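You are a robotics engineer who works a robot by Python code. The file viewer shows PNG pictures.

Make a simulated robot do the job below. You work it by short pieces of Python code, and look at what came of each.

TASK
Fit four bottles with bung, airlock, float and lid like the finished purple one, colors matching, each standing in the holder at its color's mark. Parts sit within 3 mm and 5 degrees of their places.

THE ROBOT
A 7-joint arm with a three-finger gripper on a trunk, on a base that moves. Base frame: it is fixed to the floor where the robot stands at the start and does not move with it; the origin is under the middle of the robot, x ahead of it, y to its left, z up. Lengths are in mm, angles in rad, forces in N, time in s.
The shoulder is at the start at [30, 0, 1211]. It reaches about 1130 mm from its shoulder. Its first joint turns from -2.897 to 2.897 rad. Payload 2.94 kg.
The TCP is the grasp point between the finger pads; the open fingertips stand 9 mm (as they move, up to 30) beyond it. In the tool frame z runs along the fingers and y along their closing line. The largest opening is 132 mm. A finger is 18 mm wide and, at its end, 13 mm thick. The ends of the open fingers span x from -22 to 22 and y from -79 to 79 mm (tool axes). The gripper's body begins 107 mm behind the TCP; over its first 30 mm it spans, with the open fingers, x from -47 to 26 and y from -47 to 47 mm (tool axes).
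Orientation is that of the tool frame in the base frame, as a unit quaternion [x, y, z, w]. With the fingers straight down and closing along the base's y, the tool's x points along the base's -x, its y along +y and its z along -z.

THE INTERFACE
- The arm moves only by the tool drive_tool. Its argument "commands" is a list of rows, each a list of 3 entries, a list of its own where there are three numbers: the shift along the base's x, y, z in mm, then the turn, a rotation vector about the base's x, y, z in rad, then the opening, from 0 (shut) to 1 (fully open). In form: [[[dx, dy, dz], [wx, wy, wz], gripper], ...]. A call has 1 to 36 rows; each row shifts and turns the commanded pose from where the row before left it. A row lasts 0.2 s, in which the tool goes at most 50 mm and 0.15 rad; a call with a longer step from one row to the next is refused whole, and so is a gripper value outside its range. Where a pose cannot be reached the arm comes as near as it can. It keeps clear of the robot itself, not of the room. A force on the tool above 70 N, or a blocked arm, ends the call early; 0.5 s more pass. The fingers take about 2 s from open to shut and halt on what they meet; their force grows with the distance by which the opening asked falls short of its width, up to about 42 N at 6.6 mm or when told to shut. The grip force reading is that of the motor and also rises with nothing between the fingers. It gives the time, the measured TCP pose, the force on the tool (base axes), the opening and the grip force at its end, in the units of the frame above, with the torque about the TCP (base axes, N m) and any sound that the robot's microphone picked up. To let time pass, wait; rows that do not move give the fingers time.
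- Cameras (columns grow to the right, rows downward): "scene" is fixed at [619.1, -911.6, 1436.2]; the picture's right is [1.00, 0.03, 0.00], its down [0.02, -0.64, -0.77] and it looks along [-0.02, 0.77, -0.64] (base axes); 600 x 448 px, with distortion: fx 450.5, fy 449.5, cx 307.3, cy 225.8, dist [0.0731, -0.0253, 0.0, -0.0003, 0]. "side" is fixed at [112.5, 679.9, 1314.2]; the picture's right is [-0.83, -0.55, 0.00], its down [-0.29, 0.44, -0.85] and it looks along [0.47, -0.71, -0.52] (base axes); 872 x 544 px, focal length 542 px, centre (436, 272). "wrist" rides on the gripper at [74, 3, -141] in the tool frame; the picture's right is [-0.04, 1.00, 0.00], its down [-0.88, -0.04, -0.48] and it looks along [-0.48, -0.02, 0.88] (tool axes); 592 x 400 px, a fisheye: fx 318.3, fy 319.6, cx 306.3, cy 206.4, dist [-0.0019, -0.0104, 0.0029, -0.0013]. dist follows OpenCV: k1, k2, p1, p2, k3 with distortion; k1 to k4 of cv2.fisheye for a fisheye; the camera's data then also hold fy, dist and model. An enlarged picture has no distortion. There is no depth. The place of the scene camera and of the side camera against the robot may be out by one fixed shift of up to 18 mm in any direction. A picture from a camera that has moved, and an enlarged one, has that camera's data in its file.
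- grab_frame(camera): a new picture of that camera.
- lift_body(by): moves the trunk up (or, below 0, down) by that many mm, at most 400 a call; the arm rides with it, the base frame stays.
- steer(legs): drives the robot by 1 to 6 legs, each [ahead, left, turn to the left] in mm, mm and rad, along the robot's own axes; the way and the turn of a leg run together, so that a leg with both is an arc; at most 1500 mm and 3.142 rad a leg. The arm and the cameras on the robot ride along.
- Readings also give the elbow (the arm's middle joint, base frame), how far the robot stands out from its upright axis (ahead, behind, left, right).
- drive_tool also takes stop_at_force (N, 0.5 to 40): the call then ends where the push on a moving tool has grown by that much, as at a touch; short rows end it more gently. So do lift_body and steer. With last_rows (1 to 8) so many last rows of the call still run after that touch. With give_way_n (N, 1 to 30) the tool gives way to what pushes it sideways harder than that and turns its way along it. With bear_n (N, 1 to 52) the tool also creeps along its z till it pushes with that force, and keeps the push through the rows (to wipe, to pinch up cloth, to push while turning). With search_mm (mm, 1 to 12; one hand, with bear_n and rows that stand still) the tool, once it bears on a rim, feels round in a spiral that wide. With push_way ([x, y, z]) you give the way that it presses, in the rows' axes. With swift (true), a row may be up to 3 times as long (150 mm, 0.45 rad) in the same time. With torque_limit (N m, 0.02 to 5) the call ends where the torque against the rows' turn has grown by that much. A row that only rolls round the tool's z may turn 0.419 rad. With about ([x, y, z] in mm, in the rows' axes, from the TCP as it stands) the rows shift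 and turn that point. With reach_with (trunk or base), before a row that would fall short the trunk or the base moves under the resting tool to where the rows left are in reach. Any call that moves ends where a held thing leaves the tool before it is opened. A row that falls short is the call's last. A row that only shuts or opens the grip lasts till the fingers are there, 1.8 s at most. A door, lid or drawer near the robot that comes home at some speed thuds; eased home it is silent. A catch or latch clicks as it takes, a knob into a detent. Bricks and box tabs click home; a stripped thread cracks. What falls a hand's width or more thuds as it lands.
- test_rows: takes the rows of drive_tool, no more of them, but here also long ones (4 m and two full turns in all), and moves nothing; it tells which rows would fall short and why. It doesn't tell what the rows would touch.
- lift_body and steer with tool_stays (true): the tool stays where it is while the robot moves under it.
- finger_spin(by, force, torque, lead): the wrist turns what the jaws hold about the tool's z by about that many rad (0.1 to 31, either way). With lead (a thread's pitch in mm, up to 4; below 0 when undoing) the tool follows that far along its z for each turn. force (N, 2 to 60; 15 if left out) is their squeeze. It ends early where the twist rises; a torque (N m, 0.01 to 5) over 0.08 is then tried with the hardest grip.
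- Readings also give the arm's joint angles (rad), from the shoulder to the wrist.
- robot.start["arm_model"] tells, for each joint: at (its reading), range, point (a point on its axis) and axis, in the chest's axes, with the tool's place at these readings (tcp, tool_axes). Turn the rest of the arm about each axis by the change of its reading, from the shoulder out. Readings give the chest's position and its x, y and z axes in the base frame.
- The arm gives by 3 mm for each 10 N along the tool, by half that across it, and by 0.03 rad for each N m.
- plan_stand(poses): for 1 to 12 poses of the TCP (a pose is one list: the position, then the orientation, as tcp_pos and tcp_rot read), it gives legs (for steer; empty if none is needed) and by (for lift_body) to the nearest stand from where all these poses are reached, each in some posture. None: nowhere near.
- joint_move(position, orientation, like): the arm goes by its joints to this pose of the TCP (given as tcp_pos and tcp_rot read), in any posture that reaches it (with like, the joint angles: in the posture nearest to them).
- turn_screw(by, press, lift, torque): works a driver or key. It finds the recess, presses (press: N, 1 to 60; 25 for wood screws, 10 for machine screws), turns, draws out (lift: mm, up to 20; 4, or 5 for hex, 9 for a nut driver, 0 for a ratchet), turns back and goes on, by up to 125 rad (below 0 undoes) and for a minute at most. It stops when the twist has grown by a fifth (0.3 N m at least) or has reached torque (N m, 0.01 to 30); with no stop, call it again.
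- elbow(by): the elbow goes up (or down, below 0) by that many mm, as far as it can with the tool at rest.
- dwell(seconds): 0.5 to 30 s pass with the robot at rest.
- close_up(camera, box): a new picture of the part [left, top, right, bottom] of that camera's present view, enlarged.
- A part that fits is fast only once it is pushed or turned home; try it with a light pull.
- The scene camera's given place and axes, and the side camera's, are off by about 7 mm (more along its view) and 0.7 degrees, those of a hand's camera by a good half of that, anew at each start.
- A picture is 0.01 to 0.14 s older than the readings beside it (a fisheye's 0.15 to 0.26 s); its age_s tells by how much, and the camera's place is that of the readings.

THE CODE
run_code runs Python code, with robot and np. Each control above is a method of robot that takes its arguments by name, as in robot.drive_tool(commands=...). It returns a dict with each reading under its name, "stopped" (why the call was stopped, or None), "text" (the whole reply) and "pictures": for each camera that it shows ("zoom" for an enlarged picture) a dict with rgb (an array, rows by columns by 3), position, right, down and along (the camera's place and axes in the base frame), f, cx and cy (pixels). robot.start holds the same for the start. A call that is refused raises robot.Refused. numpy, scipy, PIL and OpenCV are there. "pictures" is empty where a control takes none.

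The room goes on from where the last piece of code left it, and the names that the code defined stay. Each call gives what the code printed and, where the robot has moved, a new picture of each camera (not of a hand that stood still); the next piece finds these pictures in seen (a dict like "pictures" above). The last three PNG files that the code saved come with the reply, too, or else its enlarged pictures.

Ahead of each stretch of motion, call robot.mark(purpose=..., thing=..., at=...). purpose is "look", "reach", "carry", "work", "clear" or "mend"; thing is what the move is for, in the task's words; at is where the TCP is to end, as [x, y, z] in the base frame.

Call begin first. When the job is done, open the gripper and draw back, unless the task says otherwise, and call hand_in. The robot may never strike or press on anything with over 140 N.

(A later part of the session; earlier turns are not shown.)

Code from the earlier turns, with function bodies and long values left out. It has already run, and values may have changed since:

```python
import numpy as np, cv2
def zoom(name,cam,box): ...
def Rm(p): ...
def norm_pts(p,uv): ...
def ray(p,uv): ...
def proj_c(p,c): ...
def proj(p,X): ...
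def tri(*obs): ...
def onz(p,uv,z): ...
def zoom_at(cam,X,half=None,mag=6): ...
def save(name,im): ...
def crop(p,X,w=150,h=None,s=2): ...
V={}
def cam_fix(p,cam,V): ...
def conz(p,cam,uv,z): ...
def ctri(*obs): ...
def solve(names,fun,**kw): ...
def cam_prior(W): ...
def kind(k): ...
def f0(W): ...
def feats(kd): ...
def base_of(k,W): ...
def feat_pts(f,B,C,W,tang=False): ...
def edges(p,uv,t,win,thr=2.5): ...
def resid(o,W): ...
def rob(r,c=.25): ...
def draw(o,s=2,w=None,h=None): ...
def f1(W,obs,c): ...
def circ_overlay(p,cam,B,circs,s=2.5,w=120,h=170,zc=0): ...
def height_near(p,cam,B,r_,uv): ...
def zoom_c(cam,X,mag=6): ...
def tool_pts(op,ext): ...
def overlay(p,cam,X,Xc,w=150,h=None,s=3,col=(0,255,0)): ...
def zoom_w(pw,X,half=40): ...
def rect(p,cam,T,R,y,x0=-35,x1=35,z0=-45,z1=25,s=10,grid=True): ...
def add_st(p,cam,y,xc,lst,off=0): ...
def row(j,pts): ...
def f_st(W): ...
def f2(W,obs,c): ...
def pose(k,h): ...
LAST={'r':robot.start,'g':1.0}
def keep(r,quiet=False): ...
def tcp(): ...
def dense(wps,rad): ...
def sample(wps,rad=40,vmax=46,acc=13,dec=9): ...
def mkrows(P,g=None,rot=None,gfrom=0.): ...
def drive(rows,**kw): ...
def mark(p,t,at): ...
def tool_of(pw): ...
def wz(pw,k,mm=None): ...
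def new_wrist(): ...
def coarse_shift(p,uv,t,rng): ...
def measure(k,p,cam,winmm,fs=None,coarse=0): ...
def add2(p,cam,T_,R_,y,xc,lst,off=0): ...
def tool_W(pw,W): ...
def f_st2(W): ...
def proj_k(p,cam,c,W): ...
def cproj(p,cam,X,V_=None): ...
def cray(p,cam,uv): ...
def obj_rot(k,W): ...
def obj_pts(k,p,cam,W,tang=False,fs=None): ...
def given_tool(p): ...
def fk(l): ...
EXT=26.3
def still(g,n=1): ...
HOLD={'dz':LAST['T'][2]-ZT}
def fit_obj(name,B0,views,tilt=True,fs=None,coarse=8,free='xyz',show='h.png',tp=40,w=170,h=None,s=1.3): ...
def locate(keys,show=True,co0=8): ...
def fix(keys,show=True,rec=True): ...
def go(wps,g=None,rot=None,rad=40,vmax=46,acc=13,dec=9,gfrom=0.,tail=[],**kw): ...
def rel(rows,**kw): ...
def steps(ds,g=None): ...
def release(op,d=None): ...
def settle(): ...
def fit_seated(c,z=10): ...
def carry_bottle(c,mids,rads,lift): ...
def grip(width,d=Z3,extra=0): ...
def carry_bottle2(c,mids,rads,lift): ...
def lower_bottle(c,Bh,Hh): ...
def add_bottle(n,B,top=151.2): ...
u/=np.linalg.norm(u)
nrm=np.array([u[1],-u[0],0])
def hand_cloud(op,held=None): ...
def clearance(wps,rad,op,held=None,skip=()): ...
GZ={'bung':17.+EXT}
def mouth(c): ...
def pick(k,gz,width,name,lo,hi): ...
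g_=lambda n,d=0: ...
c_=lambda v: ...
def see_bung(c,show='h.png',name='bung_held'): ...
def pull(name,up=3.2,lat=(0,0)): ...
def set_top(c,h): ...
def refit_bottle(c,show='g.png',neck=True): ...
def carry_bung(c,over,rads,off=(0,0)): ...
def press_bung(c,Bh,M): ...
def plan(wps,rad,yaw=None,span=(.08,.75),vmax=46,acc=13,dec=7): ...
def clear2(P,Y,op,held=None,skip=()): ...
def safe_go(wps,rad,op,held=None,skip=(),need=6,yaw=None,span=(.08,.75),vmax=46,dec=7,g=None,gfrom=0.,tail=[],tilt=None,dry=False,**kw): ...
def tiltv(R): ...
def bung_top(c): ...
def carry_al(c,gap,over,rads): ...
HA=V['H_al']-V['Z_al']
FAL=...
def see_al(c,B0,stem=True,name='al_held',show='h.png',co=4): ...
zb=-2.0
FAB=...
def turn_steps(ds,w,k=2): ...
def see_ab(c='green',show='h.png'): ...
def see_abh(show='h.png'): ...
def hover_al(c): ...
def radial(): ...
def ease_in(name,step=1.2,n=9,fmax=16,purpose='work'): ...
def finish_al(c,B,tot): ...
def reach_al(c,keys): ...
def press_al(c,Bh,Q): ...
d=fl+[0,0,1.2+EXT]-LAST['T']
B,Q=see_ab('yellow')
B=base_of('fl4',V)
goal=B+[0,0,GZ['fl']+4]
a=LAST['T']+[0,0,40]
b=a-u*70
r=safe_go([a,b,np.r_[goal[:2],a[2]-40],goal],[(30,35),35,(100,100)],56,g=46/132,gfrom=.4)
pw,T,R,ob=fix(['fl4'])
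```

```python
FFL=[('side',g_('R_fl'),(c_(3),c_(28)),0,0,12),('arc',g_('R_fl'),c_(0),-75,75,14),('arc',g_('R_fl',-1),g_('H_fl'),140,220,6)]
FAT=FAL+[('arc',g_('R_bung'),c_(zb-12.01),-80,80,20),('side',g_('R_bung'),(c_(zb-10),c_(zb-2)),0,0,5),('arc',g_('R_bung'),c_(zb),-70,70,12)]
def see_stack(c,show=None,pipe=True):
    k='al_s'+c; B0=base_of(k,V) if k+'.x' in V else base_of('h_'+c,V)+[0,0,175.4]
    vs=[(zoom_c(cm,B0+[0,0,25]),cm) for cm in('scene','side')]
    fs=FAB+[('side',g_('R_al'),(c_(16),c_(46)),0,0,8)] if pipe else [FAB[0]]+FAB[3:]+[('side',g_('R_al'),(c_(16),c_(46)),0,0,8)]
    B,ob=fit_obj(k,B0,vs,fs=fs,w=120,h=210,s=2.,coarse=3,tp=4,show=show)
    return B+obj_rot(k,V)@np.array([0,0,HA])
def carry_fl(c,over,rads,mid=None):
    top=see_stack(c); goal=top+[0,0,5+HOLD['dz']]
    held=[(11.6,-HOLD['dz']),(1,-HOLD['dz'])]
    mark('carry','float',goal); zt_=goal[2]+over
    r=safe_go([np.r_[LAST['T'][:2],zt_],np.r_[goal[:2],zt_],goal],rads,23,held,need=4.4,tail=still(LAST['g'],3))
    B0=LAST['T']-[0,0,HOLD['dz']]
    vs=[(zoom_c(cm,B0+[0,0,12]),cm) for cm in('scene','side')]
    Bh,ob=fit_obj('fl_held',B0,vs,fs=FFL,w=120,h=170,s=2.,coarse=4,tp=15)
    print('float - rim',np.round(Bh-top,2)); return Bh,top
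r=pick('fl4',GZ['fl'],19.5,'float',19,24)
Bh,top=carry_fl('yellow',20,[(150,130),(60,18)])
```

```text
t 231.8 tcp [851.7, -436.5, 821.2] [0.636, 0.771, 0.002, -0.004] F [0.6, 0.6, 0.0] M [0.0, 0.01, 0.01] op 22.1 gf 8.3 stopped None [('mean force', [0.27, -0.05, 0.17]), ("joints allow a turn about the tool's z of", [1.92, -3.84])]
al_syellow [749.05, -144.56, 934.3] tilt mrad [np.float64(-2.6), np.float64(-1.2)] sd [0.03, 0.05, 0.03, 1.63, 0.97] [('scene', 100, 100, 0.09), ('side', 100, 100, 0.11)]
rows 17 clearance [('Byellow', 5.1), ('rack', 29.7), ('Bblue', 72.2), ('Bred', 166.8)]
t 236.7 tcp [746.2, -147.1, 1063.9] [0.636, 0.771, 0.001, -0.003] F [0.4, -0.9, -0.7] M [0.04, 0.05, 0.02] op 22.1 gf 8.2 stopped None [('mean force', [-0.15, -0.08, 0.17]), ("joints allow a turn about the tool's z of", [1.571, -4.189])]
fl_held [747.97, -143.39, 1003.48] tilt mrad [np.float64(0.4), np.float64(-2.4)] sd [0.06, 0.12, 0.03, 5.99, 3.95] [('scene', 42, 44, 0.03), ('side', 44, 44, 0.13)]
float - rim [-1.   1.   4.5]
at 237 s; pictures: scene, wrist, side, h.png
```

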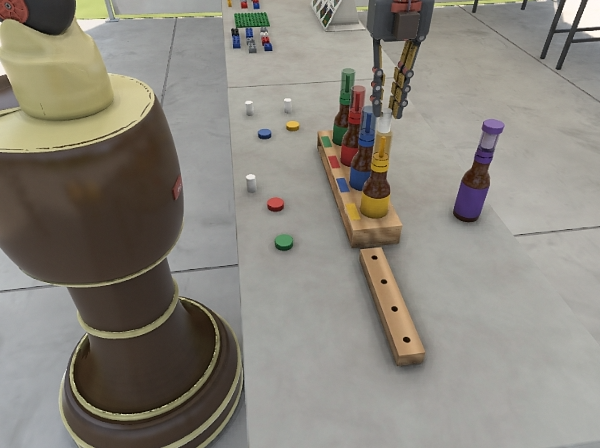

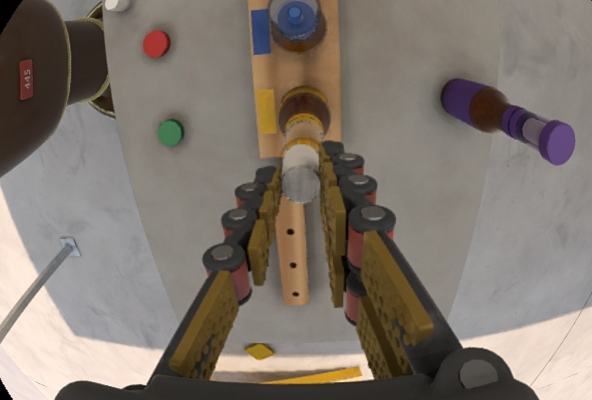

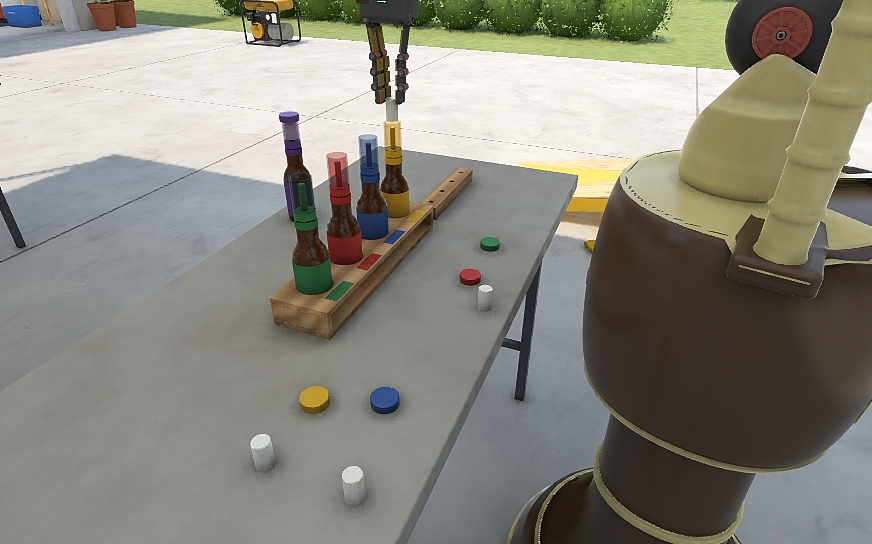

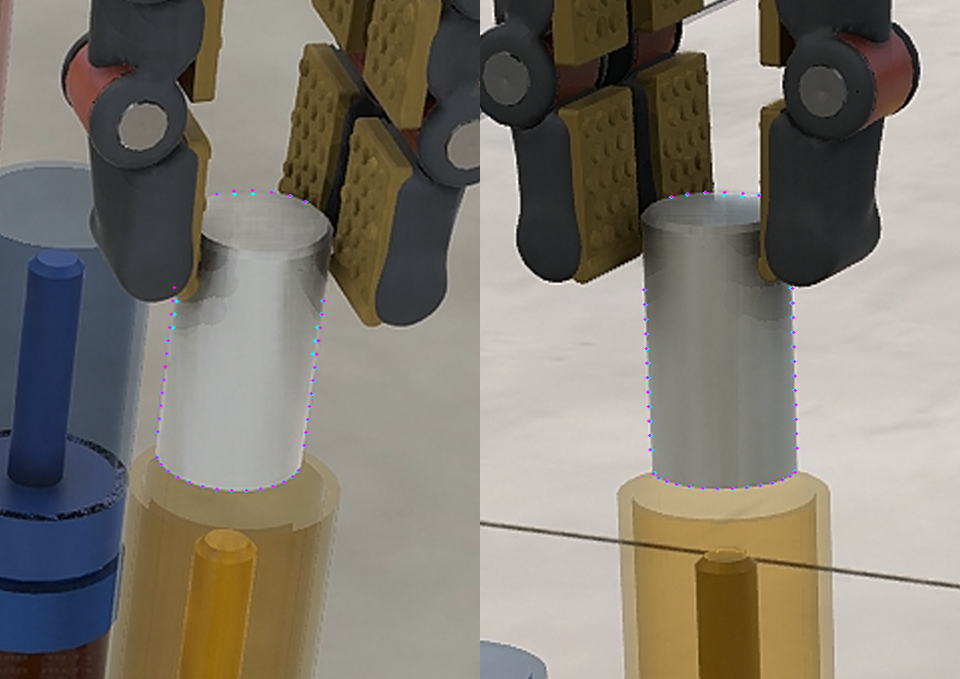

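```python
def lower_fl(c,Bh,top):
    e=top-Bh; D=(Bh[2]-top[2]+HOLD['dz']-EXT-1.5)/1.007
    LAST['T']=Bh+[0,0,HOLD['dz']]
    mark('carry','float',LAST['T']+[e[0],e[1],-D])
    n=5
    r=rel(steps([[e[0]*.6,e[1]*.6,-1.5],[e[0]*.4,e[1]*.4,-3]]+[[0,0,-(D-9)/n]]*n+[[0,0,-3],[0,0,-1.5]])+still(LAST['g'],1),stop_at_force=4)
    B0=LAST['T']-[0,0,HOLD['dz']]
    vs=[(zoom_c(cm,B0+[0,0,20]),cm) for cm in('scene','side')]
    B,ob=fit_obj('fl_held',B0,vs,fs=FFL,w=120,h=170,s=2.,coarse=2,tp=10)
    print('float - rim',np.round(B-top,2)); return r,B
r,B=lower_fl('yellow',Bh,top)
```

```text
t 238.9 tcp [748.0, -147.8, 1030.0] [0.636, 0.771, 0.001, -0.003] F [1.3, 0.2, 0.4] M [0.0, -0.04, 0.02] op 22.1 gf 8.2 stopped None [("joints allow a turn about the tool's z of", [1.571, -4.189])]
fl_held [749.54, -144.64, 969.44] tilt mrad [np.float64(-3.1), np.float64(1.4)] sd [0.06, 0.12, 0.03, 5.99, 3.54] [('scene', 42, 44, 0.03), ('side', 44, 44, 0.11)]
float - rim [  0.6  -0.2 -29.6]
at 239 s; pictures: scene, wrist, side, h.png
```

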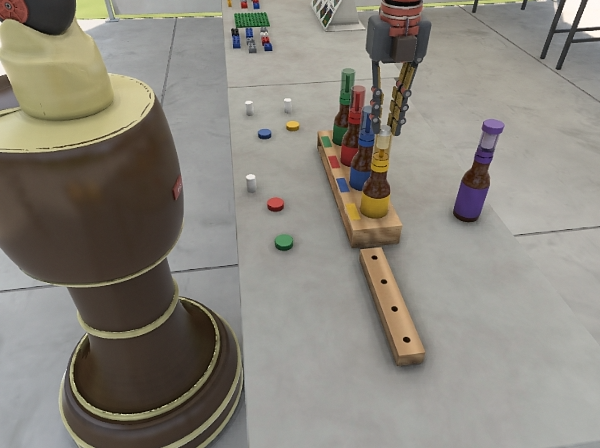

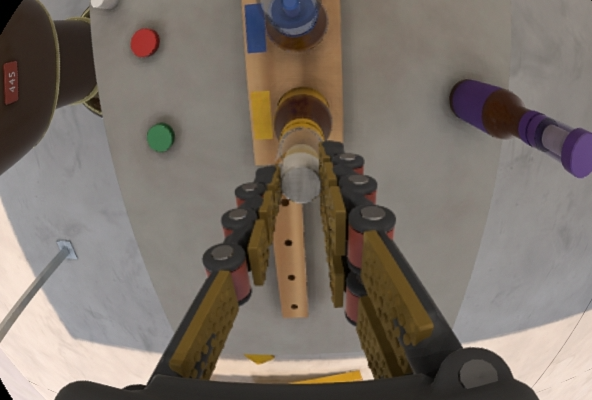

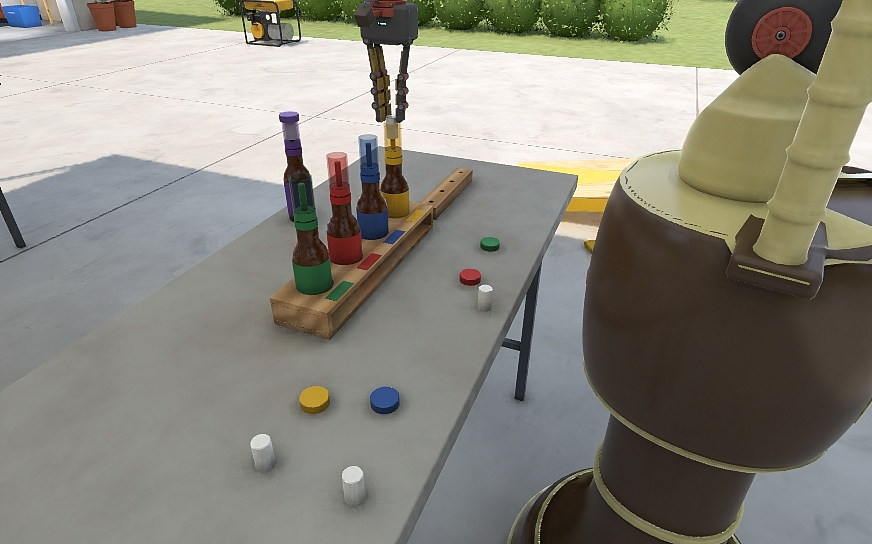

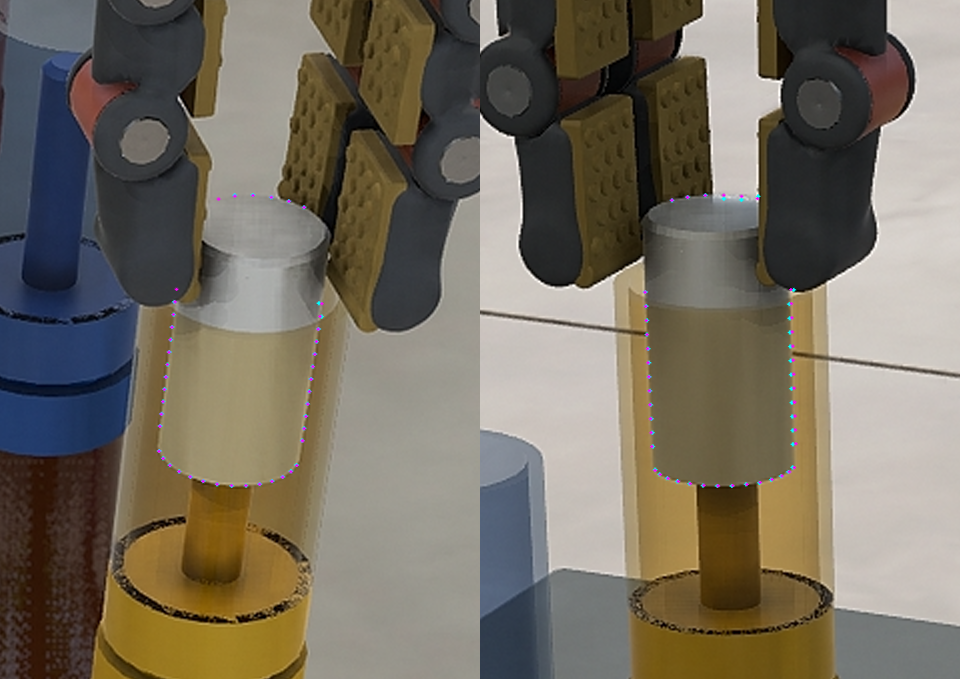

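```python
FFS=[('side',g_('R_fl'),(c_(3),c_(30)),0,0,12),('arc',g_('R_fl'),c_(0),-75,75,14)]
def see_float(c,show='g.png'):
    k='al_s'+c; B0=base_of(k,V)+obj_rot(k,V)@np.array([0,0,17.3])
    vs=[(zoom_c(cm,B0+[0,0,20]),cm) for cm in('scene','side')]
    B,ob=fit_obj('fl_s'+c,B0,vs,fs=FFS,w=120,h=170,s=2.,coarse=3,tp=40,show=show)
    print('float - its place',np.round(B-B0,2)); return B-B0
mark('clear','float',LAST['T']+[0,0,25])
r=release(46)
d=see_float('yellow')
assert np.linalg.norm(d)<2.5
def reach_tab(k,gz,name,op,keys,up=28,drop=50,rads=[(20,60),(110,130)],pre=4,**kw):
    B=base_of(k,V); goal=B+[0,0,gz+pre]
    mark('reach',name,goal)
    a=LAST['T']+[0,0,up]
    r=safe_go([a,np.r_[goal[:2],a[2]-drop],goal],rads,op,**kw)
    settle()
    pw,T,R,ob=fix(keys); print(goal-T)
reach_tab('fl3',GZ['fl'],'float',46,['fl3','lid_red','lid_green'],need=2)
```

```text
t 239.8 tcp [748.2, -148.2, 1030.4] [0.636, 0.771, 0.001, -0.003] F [0.2, -0.7, 0.8] M [0.0, 0.0, -0.01] op 46.1 gf 0.1 stopped None [('mean force', [0.18, 0.16, -0.07]), ("joints allow a turn about the tool's z of", [1.571, -4.189])]
fl_syellow [748.72, -144.09, 951.7] tilt mrad [np.float64(0.7), np.float64(0.1)] sd [0.05, 0.14, 0.04, 7.51, 3.01] [('scene', 38, 38, 0.02), ('side', 38, 38, 0.09)]
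float - its place [-0.3  0.4  0.1]
rows 16 clearance [('Byellow', 5.7), ('fl3', 11.4), ('Bblue', 30.8), ('lid_red', 42.2)]
t 243.3 tcp [461.7, -15.2, 826.7] [0.637, 0.771, 0.001, -0.003] F [-0.1, -0.4, -0.5] M [-0.01, 0.01, 0.01] op 46.1 gf 0.0 stopped None [("joints allow a turn about the tool's z of", [4.189, -4.538])]
hand [461.39, -11.28, 822.82] tilt [4.2 1.3 1.3] | true-read [-0.01, 4.02, -3.98] sd [0.32, 0.16, 0.37] [('fl3', 37, 0.04), ('lid_red', 26, 0.2), ('lid_green', 46, 0.06)]
   true - expected [-0.16, 0.09, 1.88]
[ 0.2 -0.1 -1.9]
at 244 s; pictures: scene, wrist, side, g.png, w.png
```

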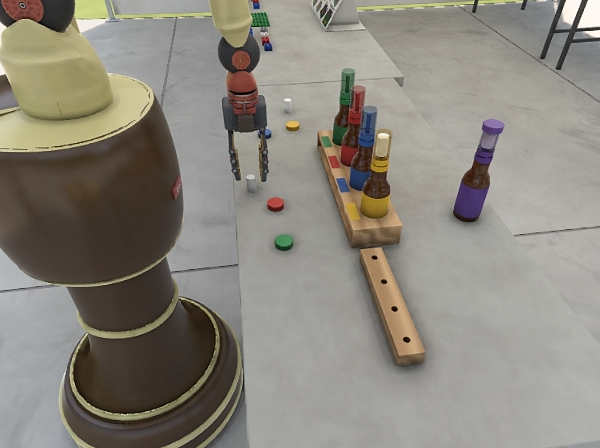

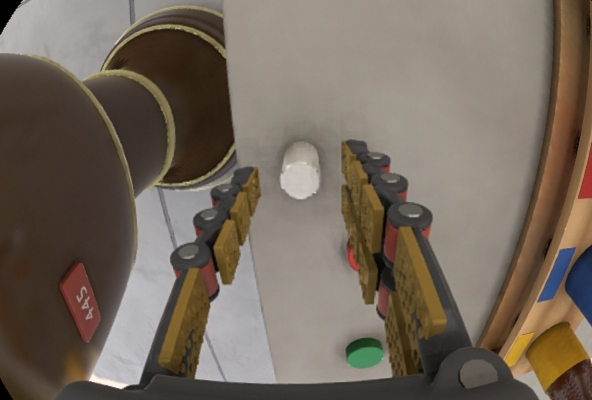

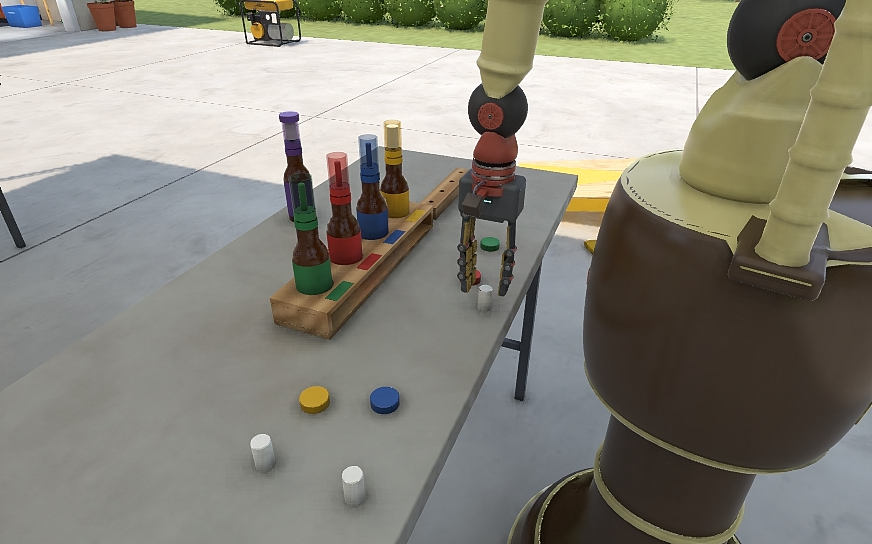

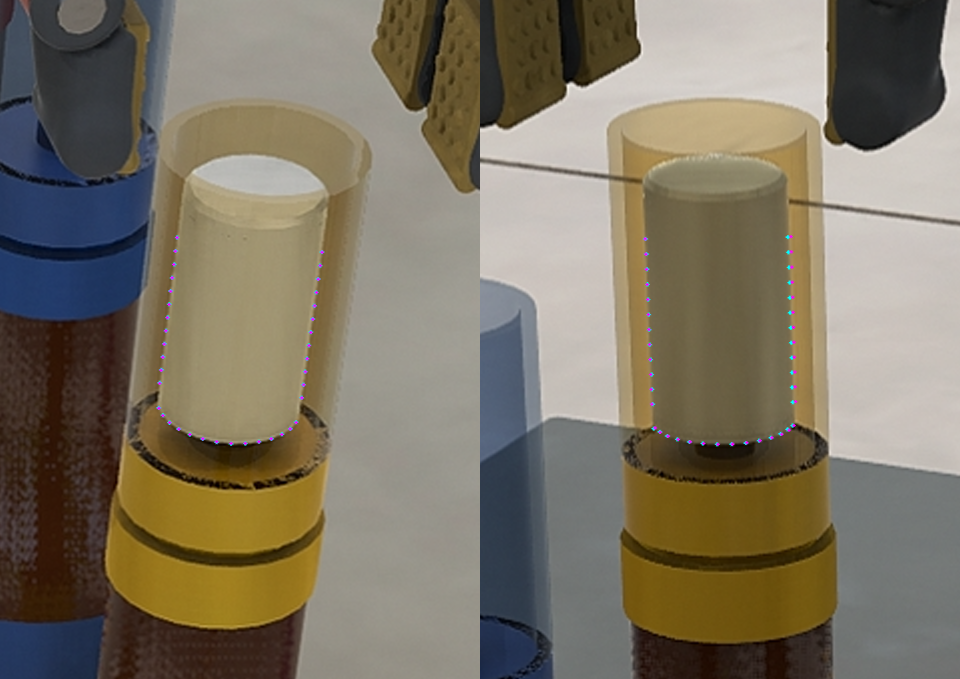

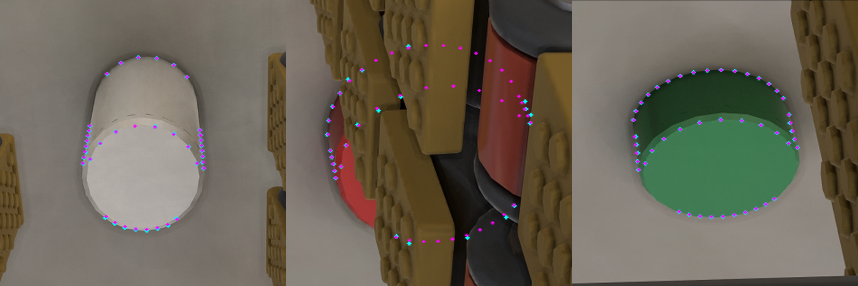

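```python
r=pick('fl3',GZ['fl'],19.5,'float',19,24)
Bh,top=carry_fl('blue',22,[(170,130),(60,20)])
```

```text
t 246.2 tcp [461.5, -16.6, 820.4] [0.637, 0.771, 0.001, -0.002] F [-0.4, 0.2, 0.0] M [0.0, 0.0, 0.03] op 22.1 gf 12.0 stopped None [('mean force', [0.37, 0.23, 0.16]), ("joints allow a turn about the tool's z of", [4.189, -4.538])]
al_sblue [728.63, -46.55, 934.28] tilt mrad [np.float64(1.2), np.float64(2.6)] sd [0.03, 0.05, 0.03, 1.65, 1.05] [('scene', 98, 100, 0.1), ('side', 100, 100, 0.06)]
rows 16 clearance [('Bblue', 5.1), ('lid_red', 44.0), ('Byellow', 70.6), ('Bred', 72.4)]
t 250.3 tcp [726.5, -50.1, 1062.2] [0.637, 0.771, 0.001, -0.002] F [-0.1, 0.4, 0.1] M [-0.01, 0.02, 0.01] op 22.1 gf 11.5 stopped None [('mean force', [0.03, -0.1, -0.06]), ("joints allow a turn about the tool's z of", [1.396, -4.363])]
fl_held [729.21, -45.96, 1002.83] tilt mrad [np.float64(-1.8), np.float64(-2.8)] sd [0.07, 0.11, 0.03, 5.86, 4.41] [('scene', 40, 44, 0.09), ('side', 43, 44, 0.07)]
float - rim [0.4 0.7 3.8]
at 250 s; pictures: scene, wrist, side, h.png
```

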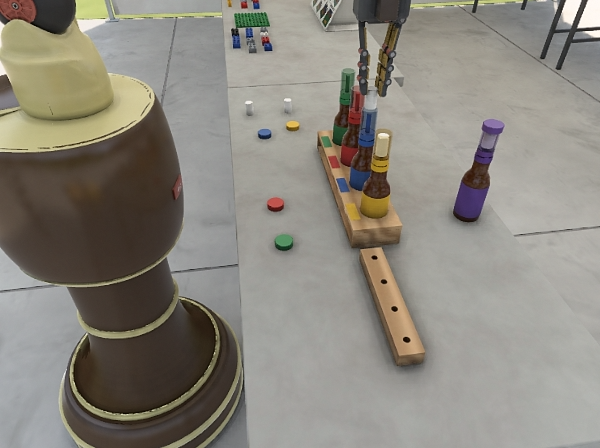

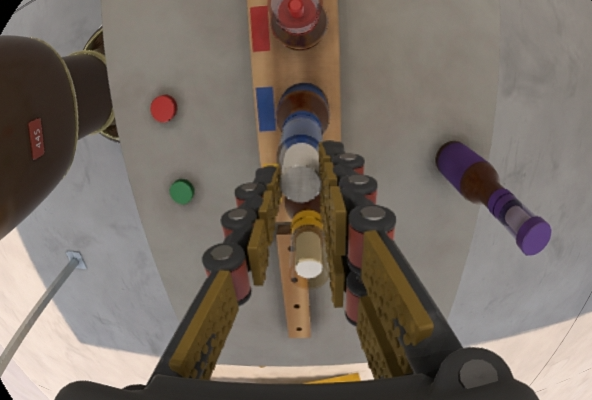

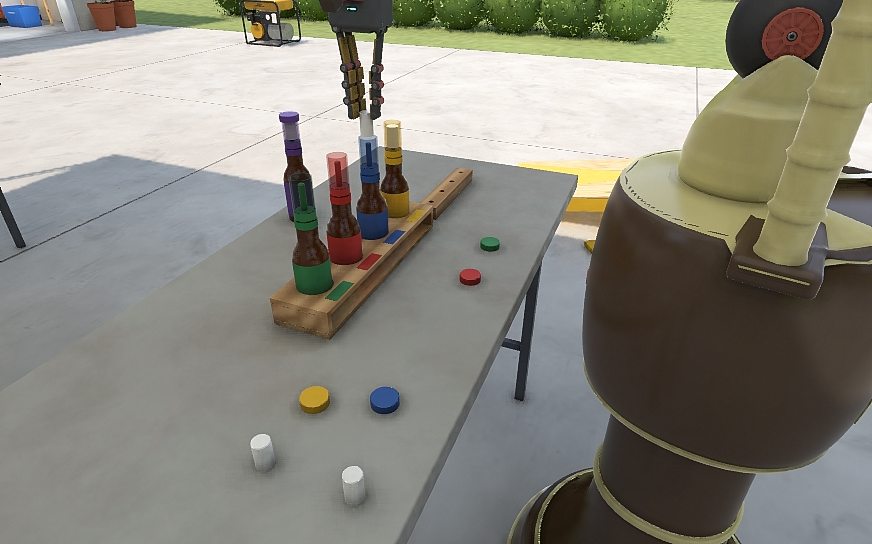

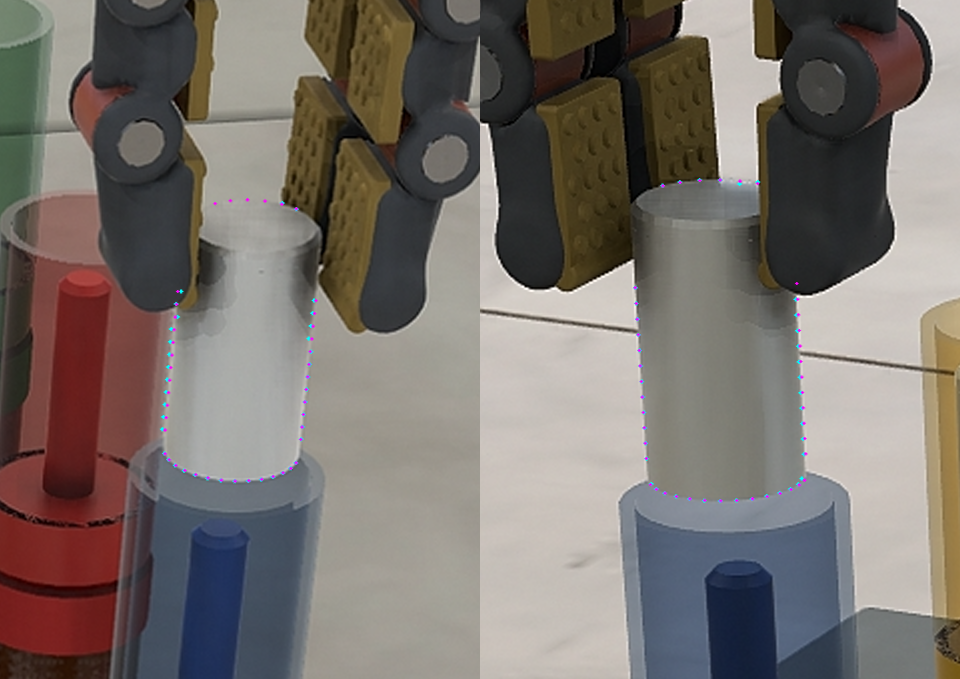

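```python
HOLD['dz']-=.8
def drop_fl(c,Bh,top):
    r,B=lower_fl(c,Bh,top)
    assert not r['stopped'] and np.linalg.norm((B-top)[:2])<1.6
    mark('clear','float',LAST['T']+[0,0,25])
    r=release(46)
    d=see_float(c); assert np.linalg.norm(d)<2.5
drop_fl('blue',Bh,top)
reach_tab('fl2',GZ['fl'],'float',46,['fl2','fl1','lid_yellow','lid_blue'],need=2,up=34,drop=40,rads=[(22,60),(150,150)])
```

```text
t 252.6 tcp [724.6, -52.3, 1030.6] [0.637, 0.771, 0.001, -0.002] F [0.3, -1.0, 0.5] M [0.02, -0.02, 0.0] op 22.1 gf 11.5 stopped None [("joints allow a turn about the tool's z of", [1.396, -4.363])]
fl_held [728.32, -46.79, 971.22] tilt mrad [np.float64(-7.1), np.float64(-7.5)] sd [0.06, 0.11, 0.03, 5.59, 3.95] [('scene', 43, 44, 0.05), ('side', 43, 44, 0.09)]
float - rim [ -0.5  -0.2 -27.8]
t 253.6 tcp [724.8, -52.2, 1030.9] [0.637, 0.771, 0.0, -0.002] F [0.3, 0.4, 1.3] M [-0.02, -0.02, 0.0] op 45.4 gf 0.0 stopped None [('mean force', [0.08, -0.09, 0.46]), ("joints allow a turn about the tool's z of", [1.396, -4.363])]
fl_sblue [727.53, -49.29, 951.73] tilt mrad [np.float64(8.8), np.float64(-4.4)] sd [0.05, 0.11, 0.04, 5.99, 3.09] [('scene', 38, 38, 0.05), ('side', 38, 38, 0.05)]
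float - its place [-1.1 -2.7  0.1]
Traceback (most recent call last):
  File "code85", line 9, in <module>
    drop_fl('blue',Bh,top)
    ~~~~~~~^^^^^^^^^^^^^^^
  File "code85", line 8, in drop_fl
    d=see_float(c); assert np.linalg.norm(d)<2.5
                           ^^^^^^^^^^^^^^^^^^^^^
AssertionError
at 254 s; pictures: scene, wrist, side, h.png, g.png
```

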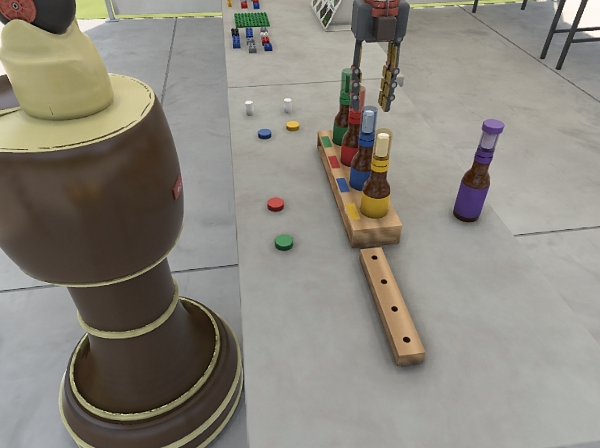

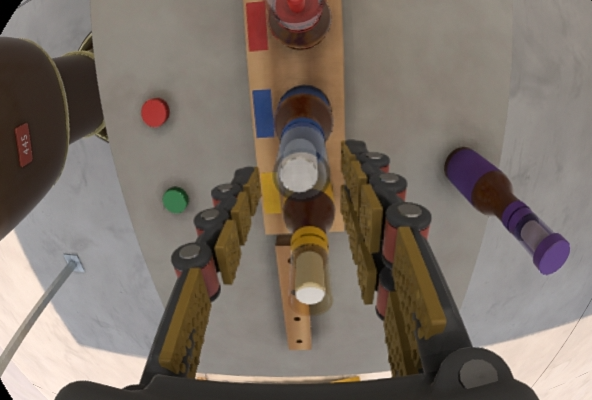

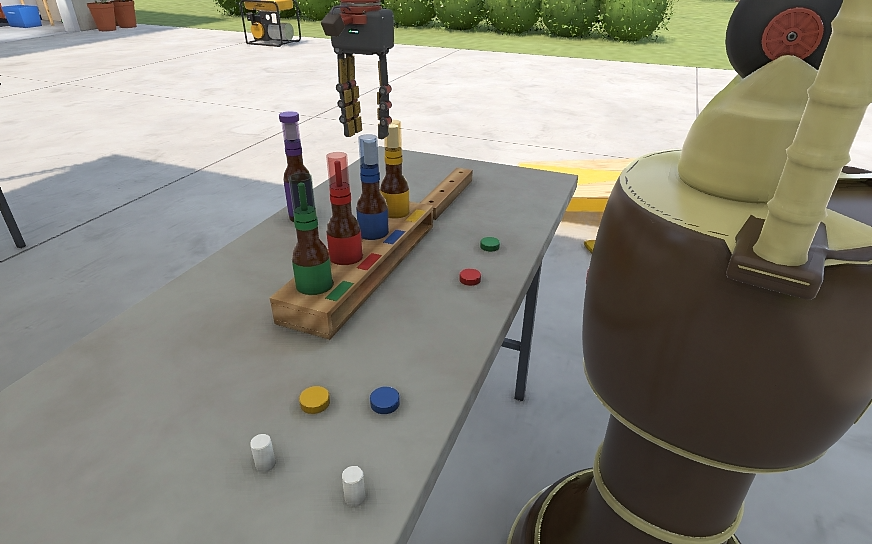

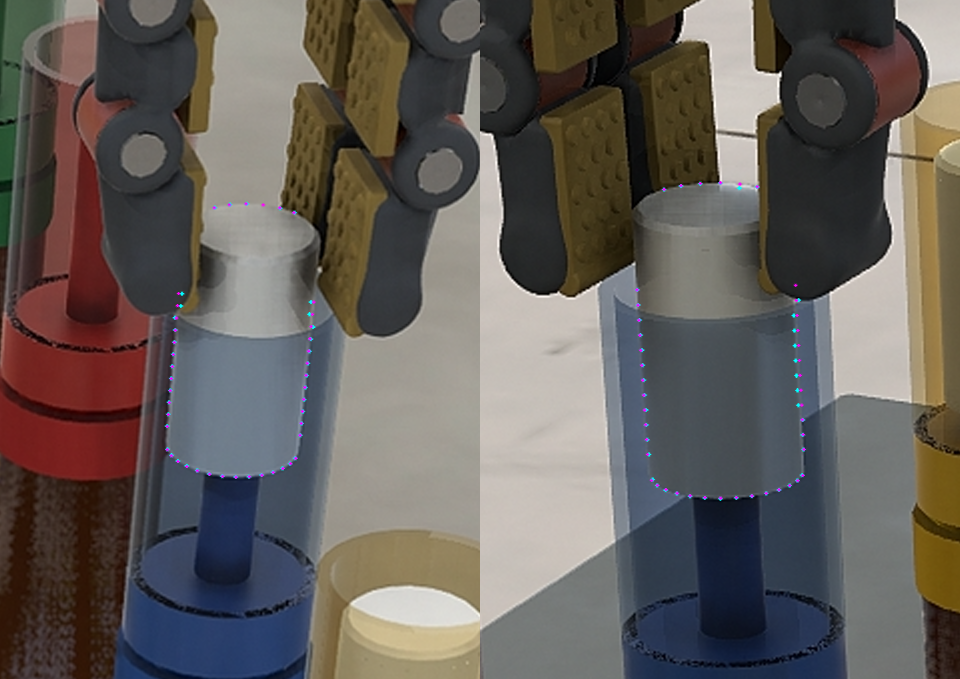

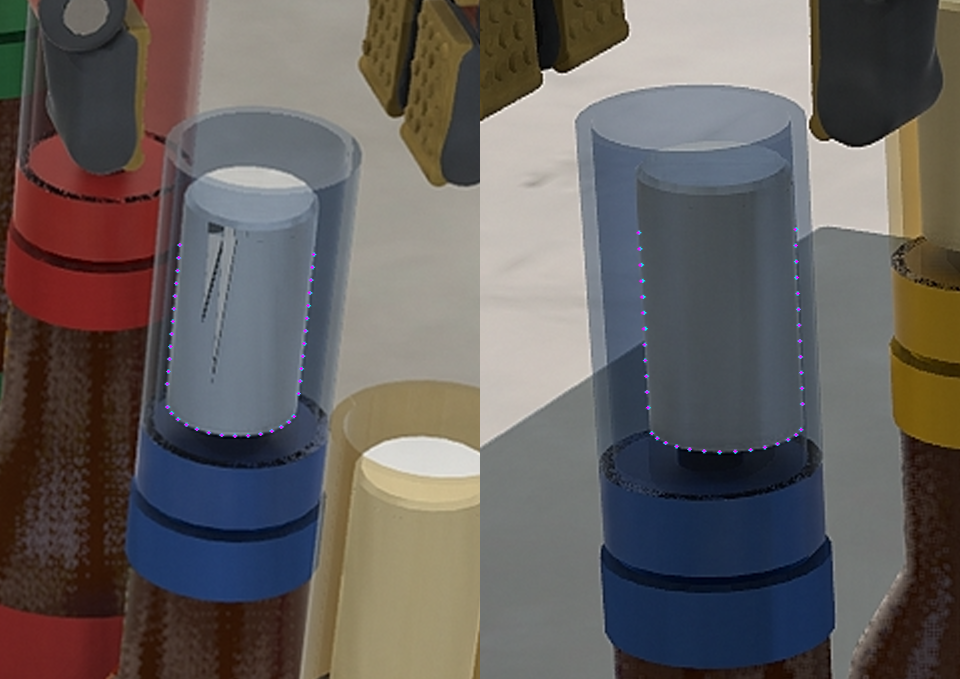

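```python
top=see_stack('blue',pipe=False,show='a.png')
d=see_float('blue',show=None)
pw,T,R,ob=fix(['lid_red','lid_green','purple'],show=False)
zw=zoom_w(pw,top-[0,0,12],40); zw['_id']=pw['_id']
RIM=[('arc',g_('R_al'),c_(HA),-180,180,36)]
V['rim.x']=0
Br,o1=fit_obj('al_rim',base_of('al_sblue',V),[(zw,'wrist')],tilt=False,fs=RIM,free='xy',coarse=3,show=None)
FT=[('arc',g_('R_fl',-1),g_('H_fl'),-180,180,30)]
Bf,o2=fit_obj('fl_top',base_of('fl_sblue',V),[(zw,'wrist')],tilt=False,fs=FT,free='xy',coarse=2,show=None)
print('float top - rim (wrist)',np.round(Bf-Br,2))
save('b.png',np.hstack([draw(o1[0],1.3,260),draw(o2[0],1.3,260)]))
```

```text
al_sblue [728.64, -46.53, 934.29] tilt mrad [np.float64(1.5), np.float64(1.5)] sd [0.03, 0.05, 0.03, 2.06, 1.33] [('scene', 67, 70, 0.11), ('side', 70, 70, 0.05)]
fl_sblue [727.53, -49.29, 951.73] tilt mrad [np.float64(8.6), np.float64(-4.4)] sd [0.05, 0.11, 0.04, 6.0, 3.09] [('scene', 38, 38, 0.05), ('side', 38, 38, 0.05)]
float - its place [-1.1 -2.7  0.1]
hand [727.52, -47.49, 1028.78] tilt [ 1.9 -1.2  0.1] | true-read [2.72, 4.71, -2.12] sd [0.3, 0.12, 0.07] [('lid_red', 46, 0.11), ('lid_green', 46, 0.09), ('purple', 82, 0.09)]
   true - expected [-1.28, -0.86, 1.98]
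al_rim [728.33, -46.81, 934.29] tilt mrad [0, 0] sd [0.06, 0.06] [('wrist', 36, 36, 0.16)]
fl_top [726.89, -49.95, 951.73] tilt mrad [0, 0] sd [0.06, 0.07] [('wrist', 28, 30, 0.16)]
float top - rim (wrist) [-1.4 -3.1 17.4]
at 254 s; pictures: a.png, b.png
```

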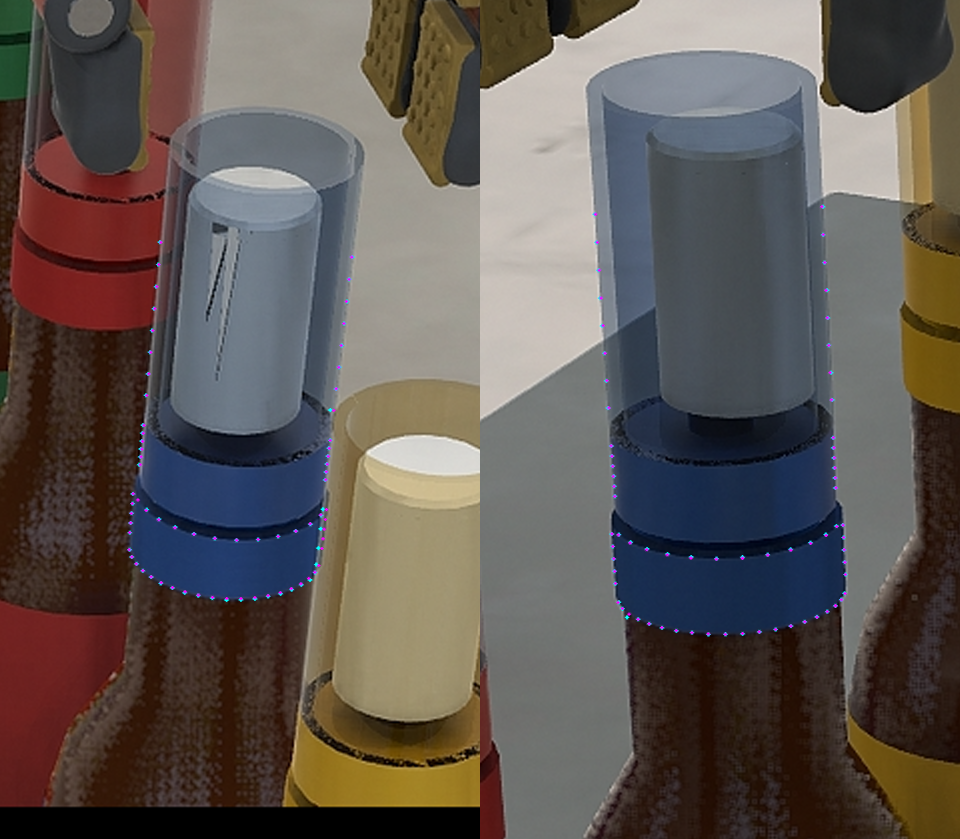

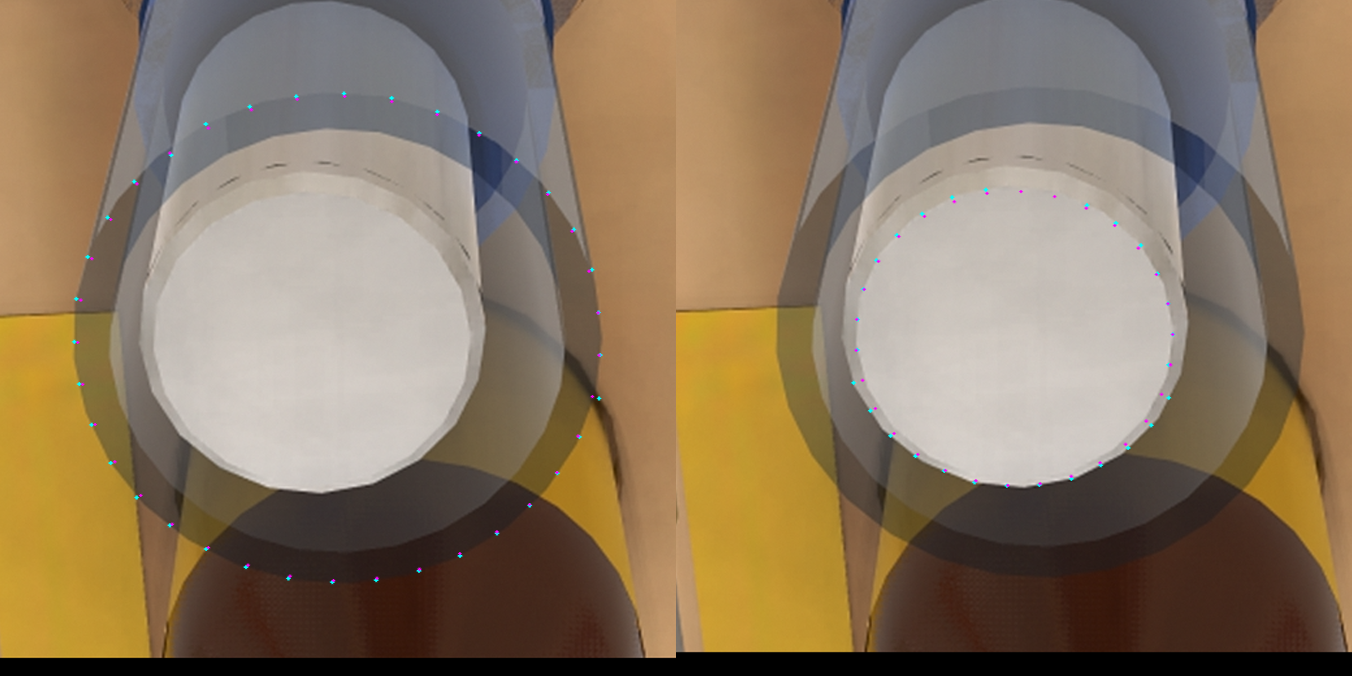

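```python
dd=-(base_of('fl_sblue',V)-base_of('al_sblue',V)); dd[2]=0; dd+= [.15,.2,0]; print(dd); dn=dd/np.linalg.norm(dd)
Tn=LAST['T']+[.3,.3,0]     # wrist fit of the rim says the hand estimate is 0.3 mm low in x and y
LAST['T']=Tn
goal=np.r_[top[:2],Tn[2]]+nrm*29.2-dn*1.2
mark('mend','float',goal)
r=go([Tn+(goal-Tn)*.5+[0,0,1.5],goal],rad=10,vmax=12,acc=6,dec=4,tail=still(LAST['g'],2))
settle()
def look_tip(show='a.png'):
    pw,T,R,ob=fix(['lid_red','lid_green','purple'],show=False)
    P=T+np.array([[x,y,EXT] for x in(-9,9) for y in(-22.7,-35.7)])@R.T
    ims=[]
    for cm in('scene','side'):
        p=zoom_c(cm,top-[0,0,8]); ims.append(overlay(p,cm,P,top-[0,0,8],100,110,3))
    save(show,np.hstack(ims))
    c=P.mean(0); print('fingertip centre - rim centre',np.round(c-top,2)); return pw,c
pw,c=look_tip()
zw=zoom_w(pw,top-[0,0,5],45); save('b.png',zw['rgb'])
```

```text
[1.3 3.  0. ]
t 255.2 tcp [756.5, -45.8, 1031.8] [0.637, 0.771, 0.0, -0.002] F [-0.4, 0.1, 0.1] M [0.01, -0.03, 0.05] op 45.4 gf 0.0 stopped None [('mean force', [0.0, 0.31, -0.02]), ("joints allow a turn about the tool's z of", [1.396, -4.363])]
hand [757.27, -42.62, 1028.81] tilt [ 2.5  0.2 -0.4] | true-read [0.77, 3.18, -2.89] sd [0.27, 0.12, 0.04] [('lid_red', 45, 0.15), ('lid_green', 46, 0.1), ('purple', 82, 0.09)]
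   true - expected [0.34, -0.49, 0.04]
fingertip centre - rim centre [-0.1 -1.5  3.5]
at 256 s; pictures: scene, wrist, side, a.png, b.png
```

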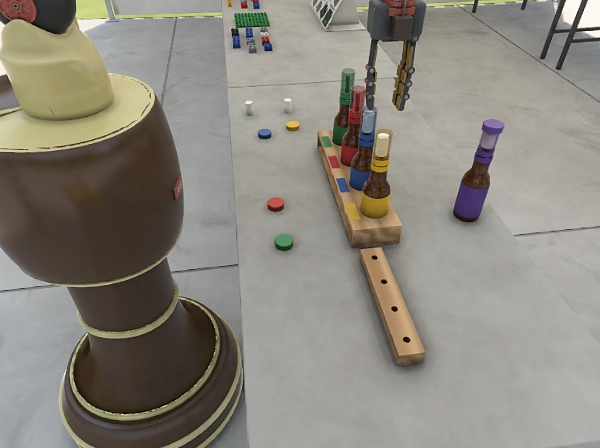

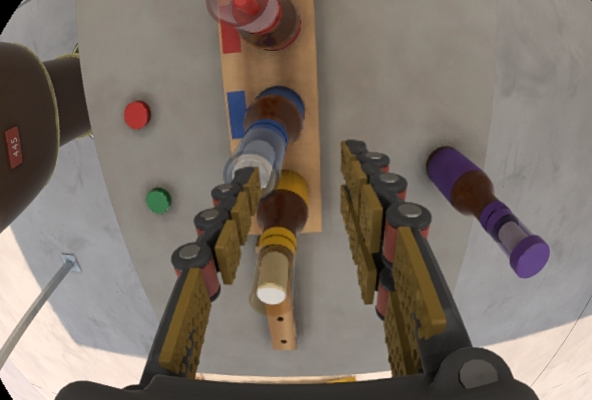

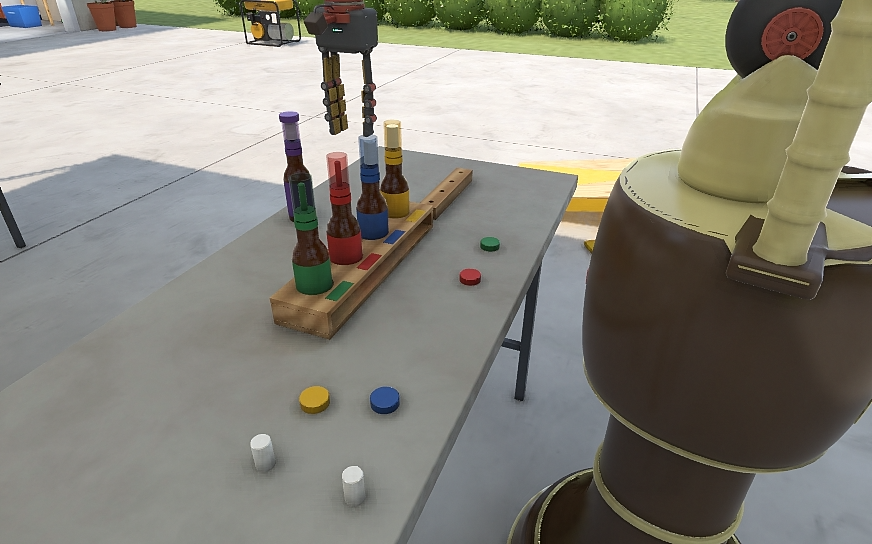

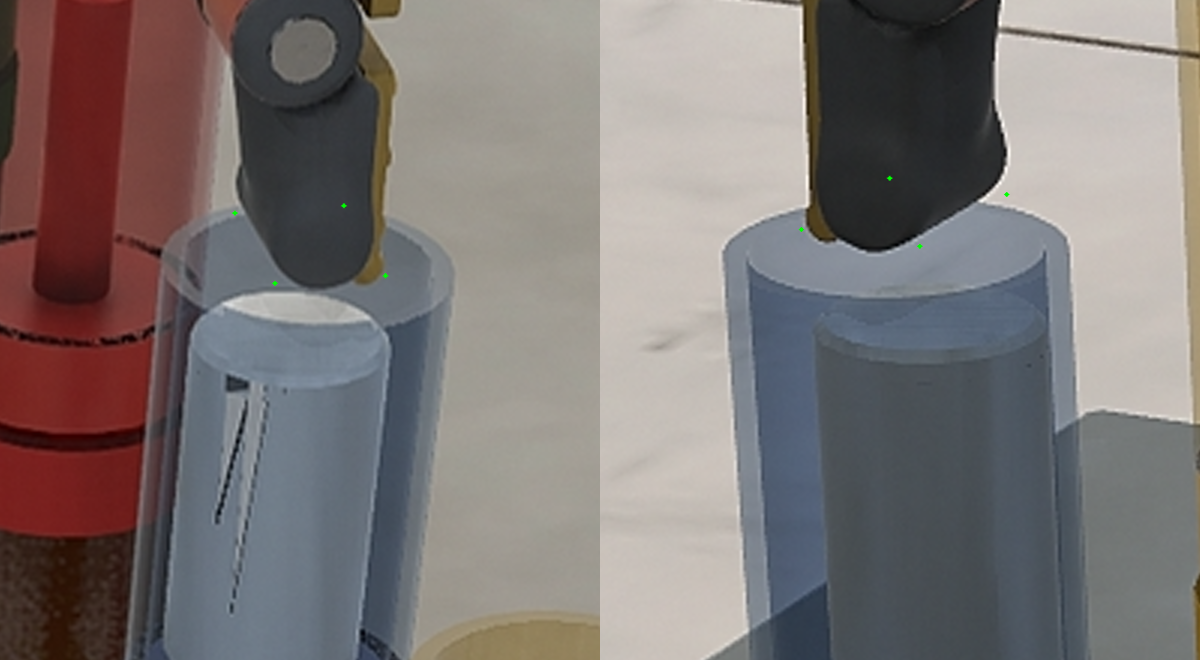

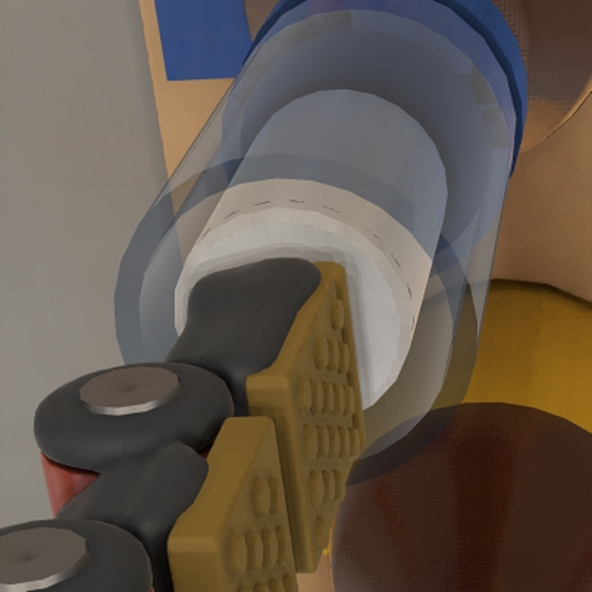

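```python
mark('mend','float',LAST['T']-[0,0,10])
r=rel(steps([[0,0,-2],[0,0,-3],[0,0,-2.2],[0,0,-1.2]]+[[0,0,-.4]]*8),stop_at_force=1.2)
r=keep(robot.dwell(seconds=0.6))
pw,c=look_tip()
top_now=see_stack('blue',pipe=False); d=see_float('blue'); print(top_now-top)
```

```text
t 258.1 tcp [756.0, -46.5, 1019.6] [0.637, 0.771, 0.0, -0.002] F [-0.2, 1.1, 1.6] M [-0.01, 0.04, -0.02] op 45.4 gf 0.1 stopped stopped in row 9: the force on the tool changed by as much as was asked; the commanded pose now lies on the row's line, as far along as the tool got [("joints allow a turn about the tool's z of", [1.396, -4.363]), ('stopped in row 9', "the force on the tool changed by as much as was asked; the commanded pose now lies on the row's line, as far along as the tool got")]
t 258.7 tcp [756.0, -46.5, 1019.5] [0.637, 0.771, -0.001, -0.002] F [-0.3, -0.5, 1.5] M [-0.01, 0.05, 0.03] op 45.4 gf 0.1 stopped None [('mean force', [-0.27, -0.12, 1.27])]
hand [757.28, -42.58, 1019.4] tilt [ 2.   1.1 -0.2] | true-read [1.28, 3.92, -0.1] sd [0.25, 0.12, 0.05] [('lid_red', 44, 0.13), ('lid_green', 46, 0.08), ('purple', 82, 0.08)]
   true - expected [0.51, 0.75, 2.77]
fingertip centre - rim centre [-0.1 -1.5 -5.9]
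al_sblue [728.67, -46.5, 934.29] tilt mrad [np.float64(1.1), np.float64(1.8)] sd [0.03, 0.05, 0.03, 2.08, 1.34] [('scene', 66, 70, 0.1), ('side', 70, 70, 0.05)]
fl_sblue [727.51, -49.34, 951.71] tilt mrad [np.float64(7.0), np.float64(-1.2)] sd [0.06, 0.11, 0.04, 6.06, 3.14] [('scene', 38, 38, 0.05), ('side', 38, 38, 0.04)]
float - its place [-1.2 -2.8  0.1]
[ 0.1  0.  -0. ]
at 259 s; pictures: scene, wrist, side, a.png, g.png
```

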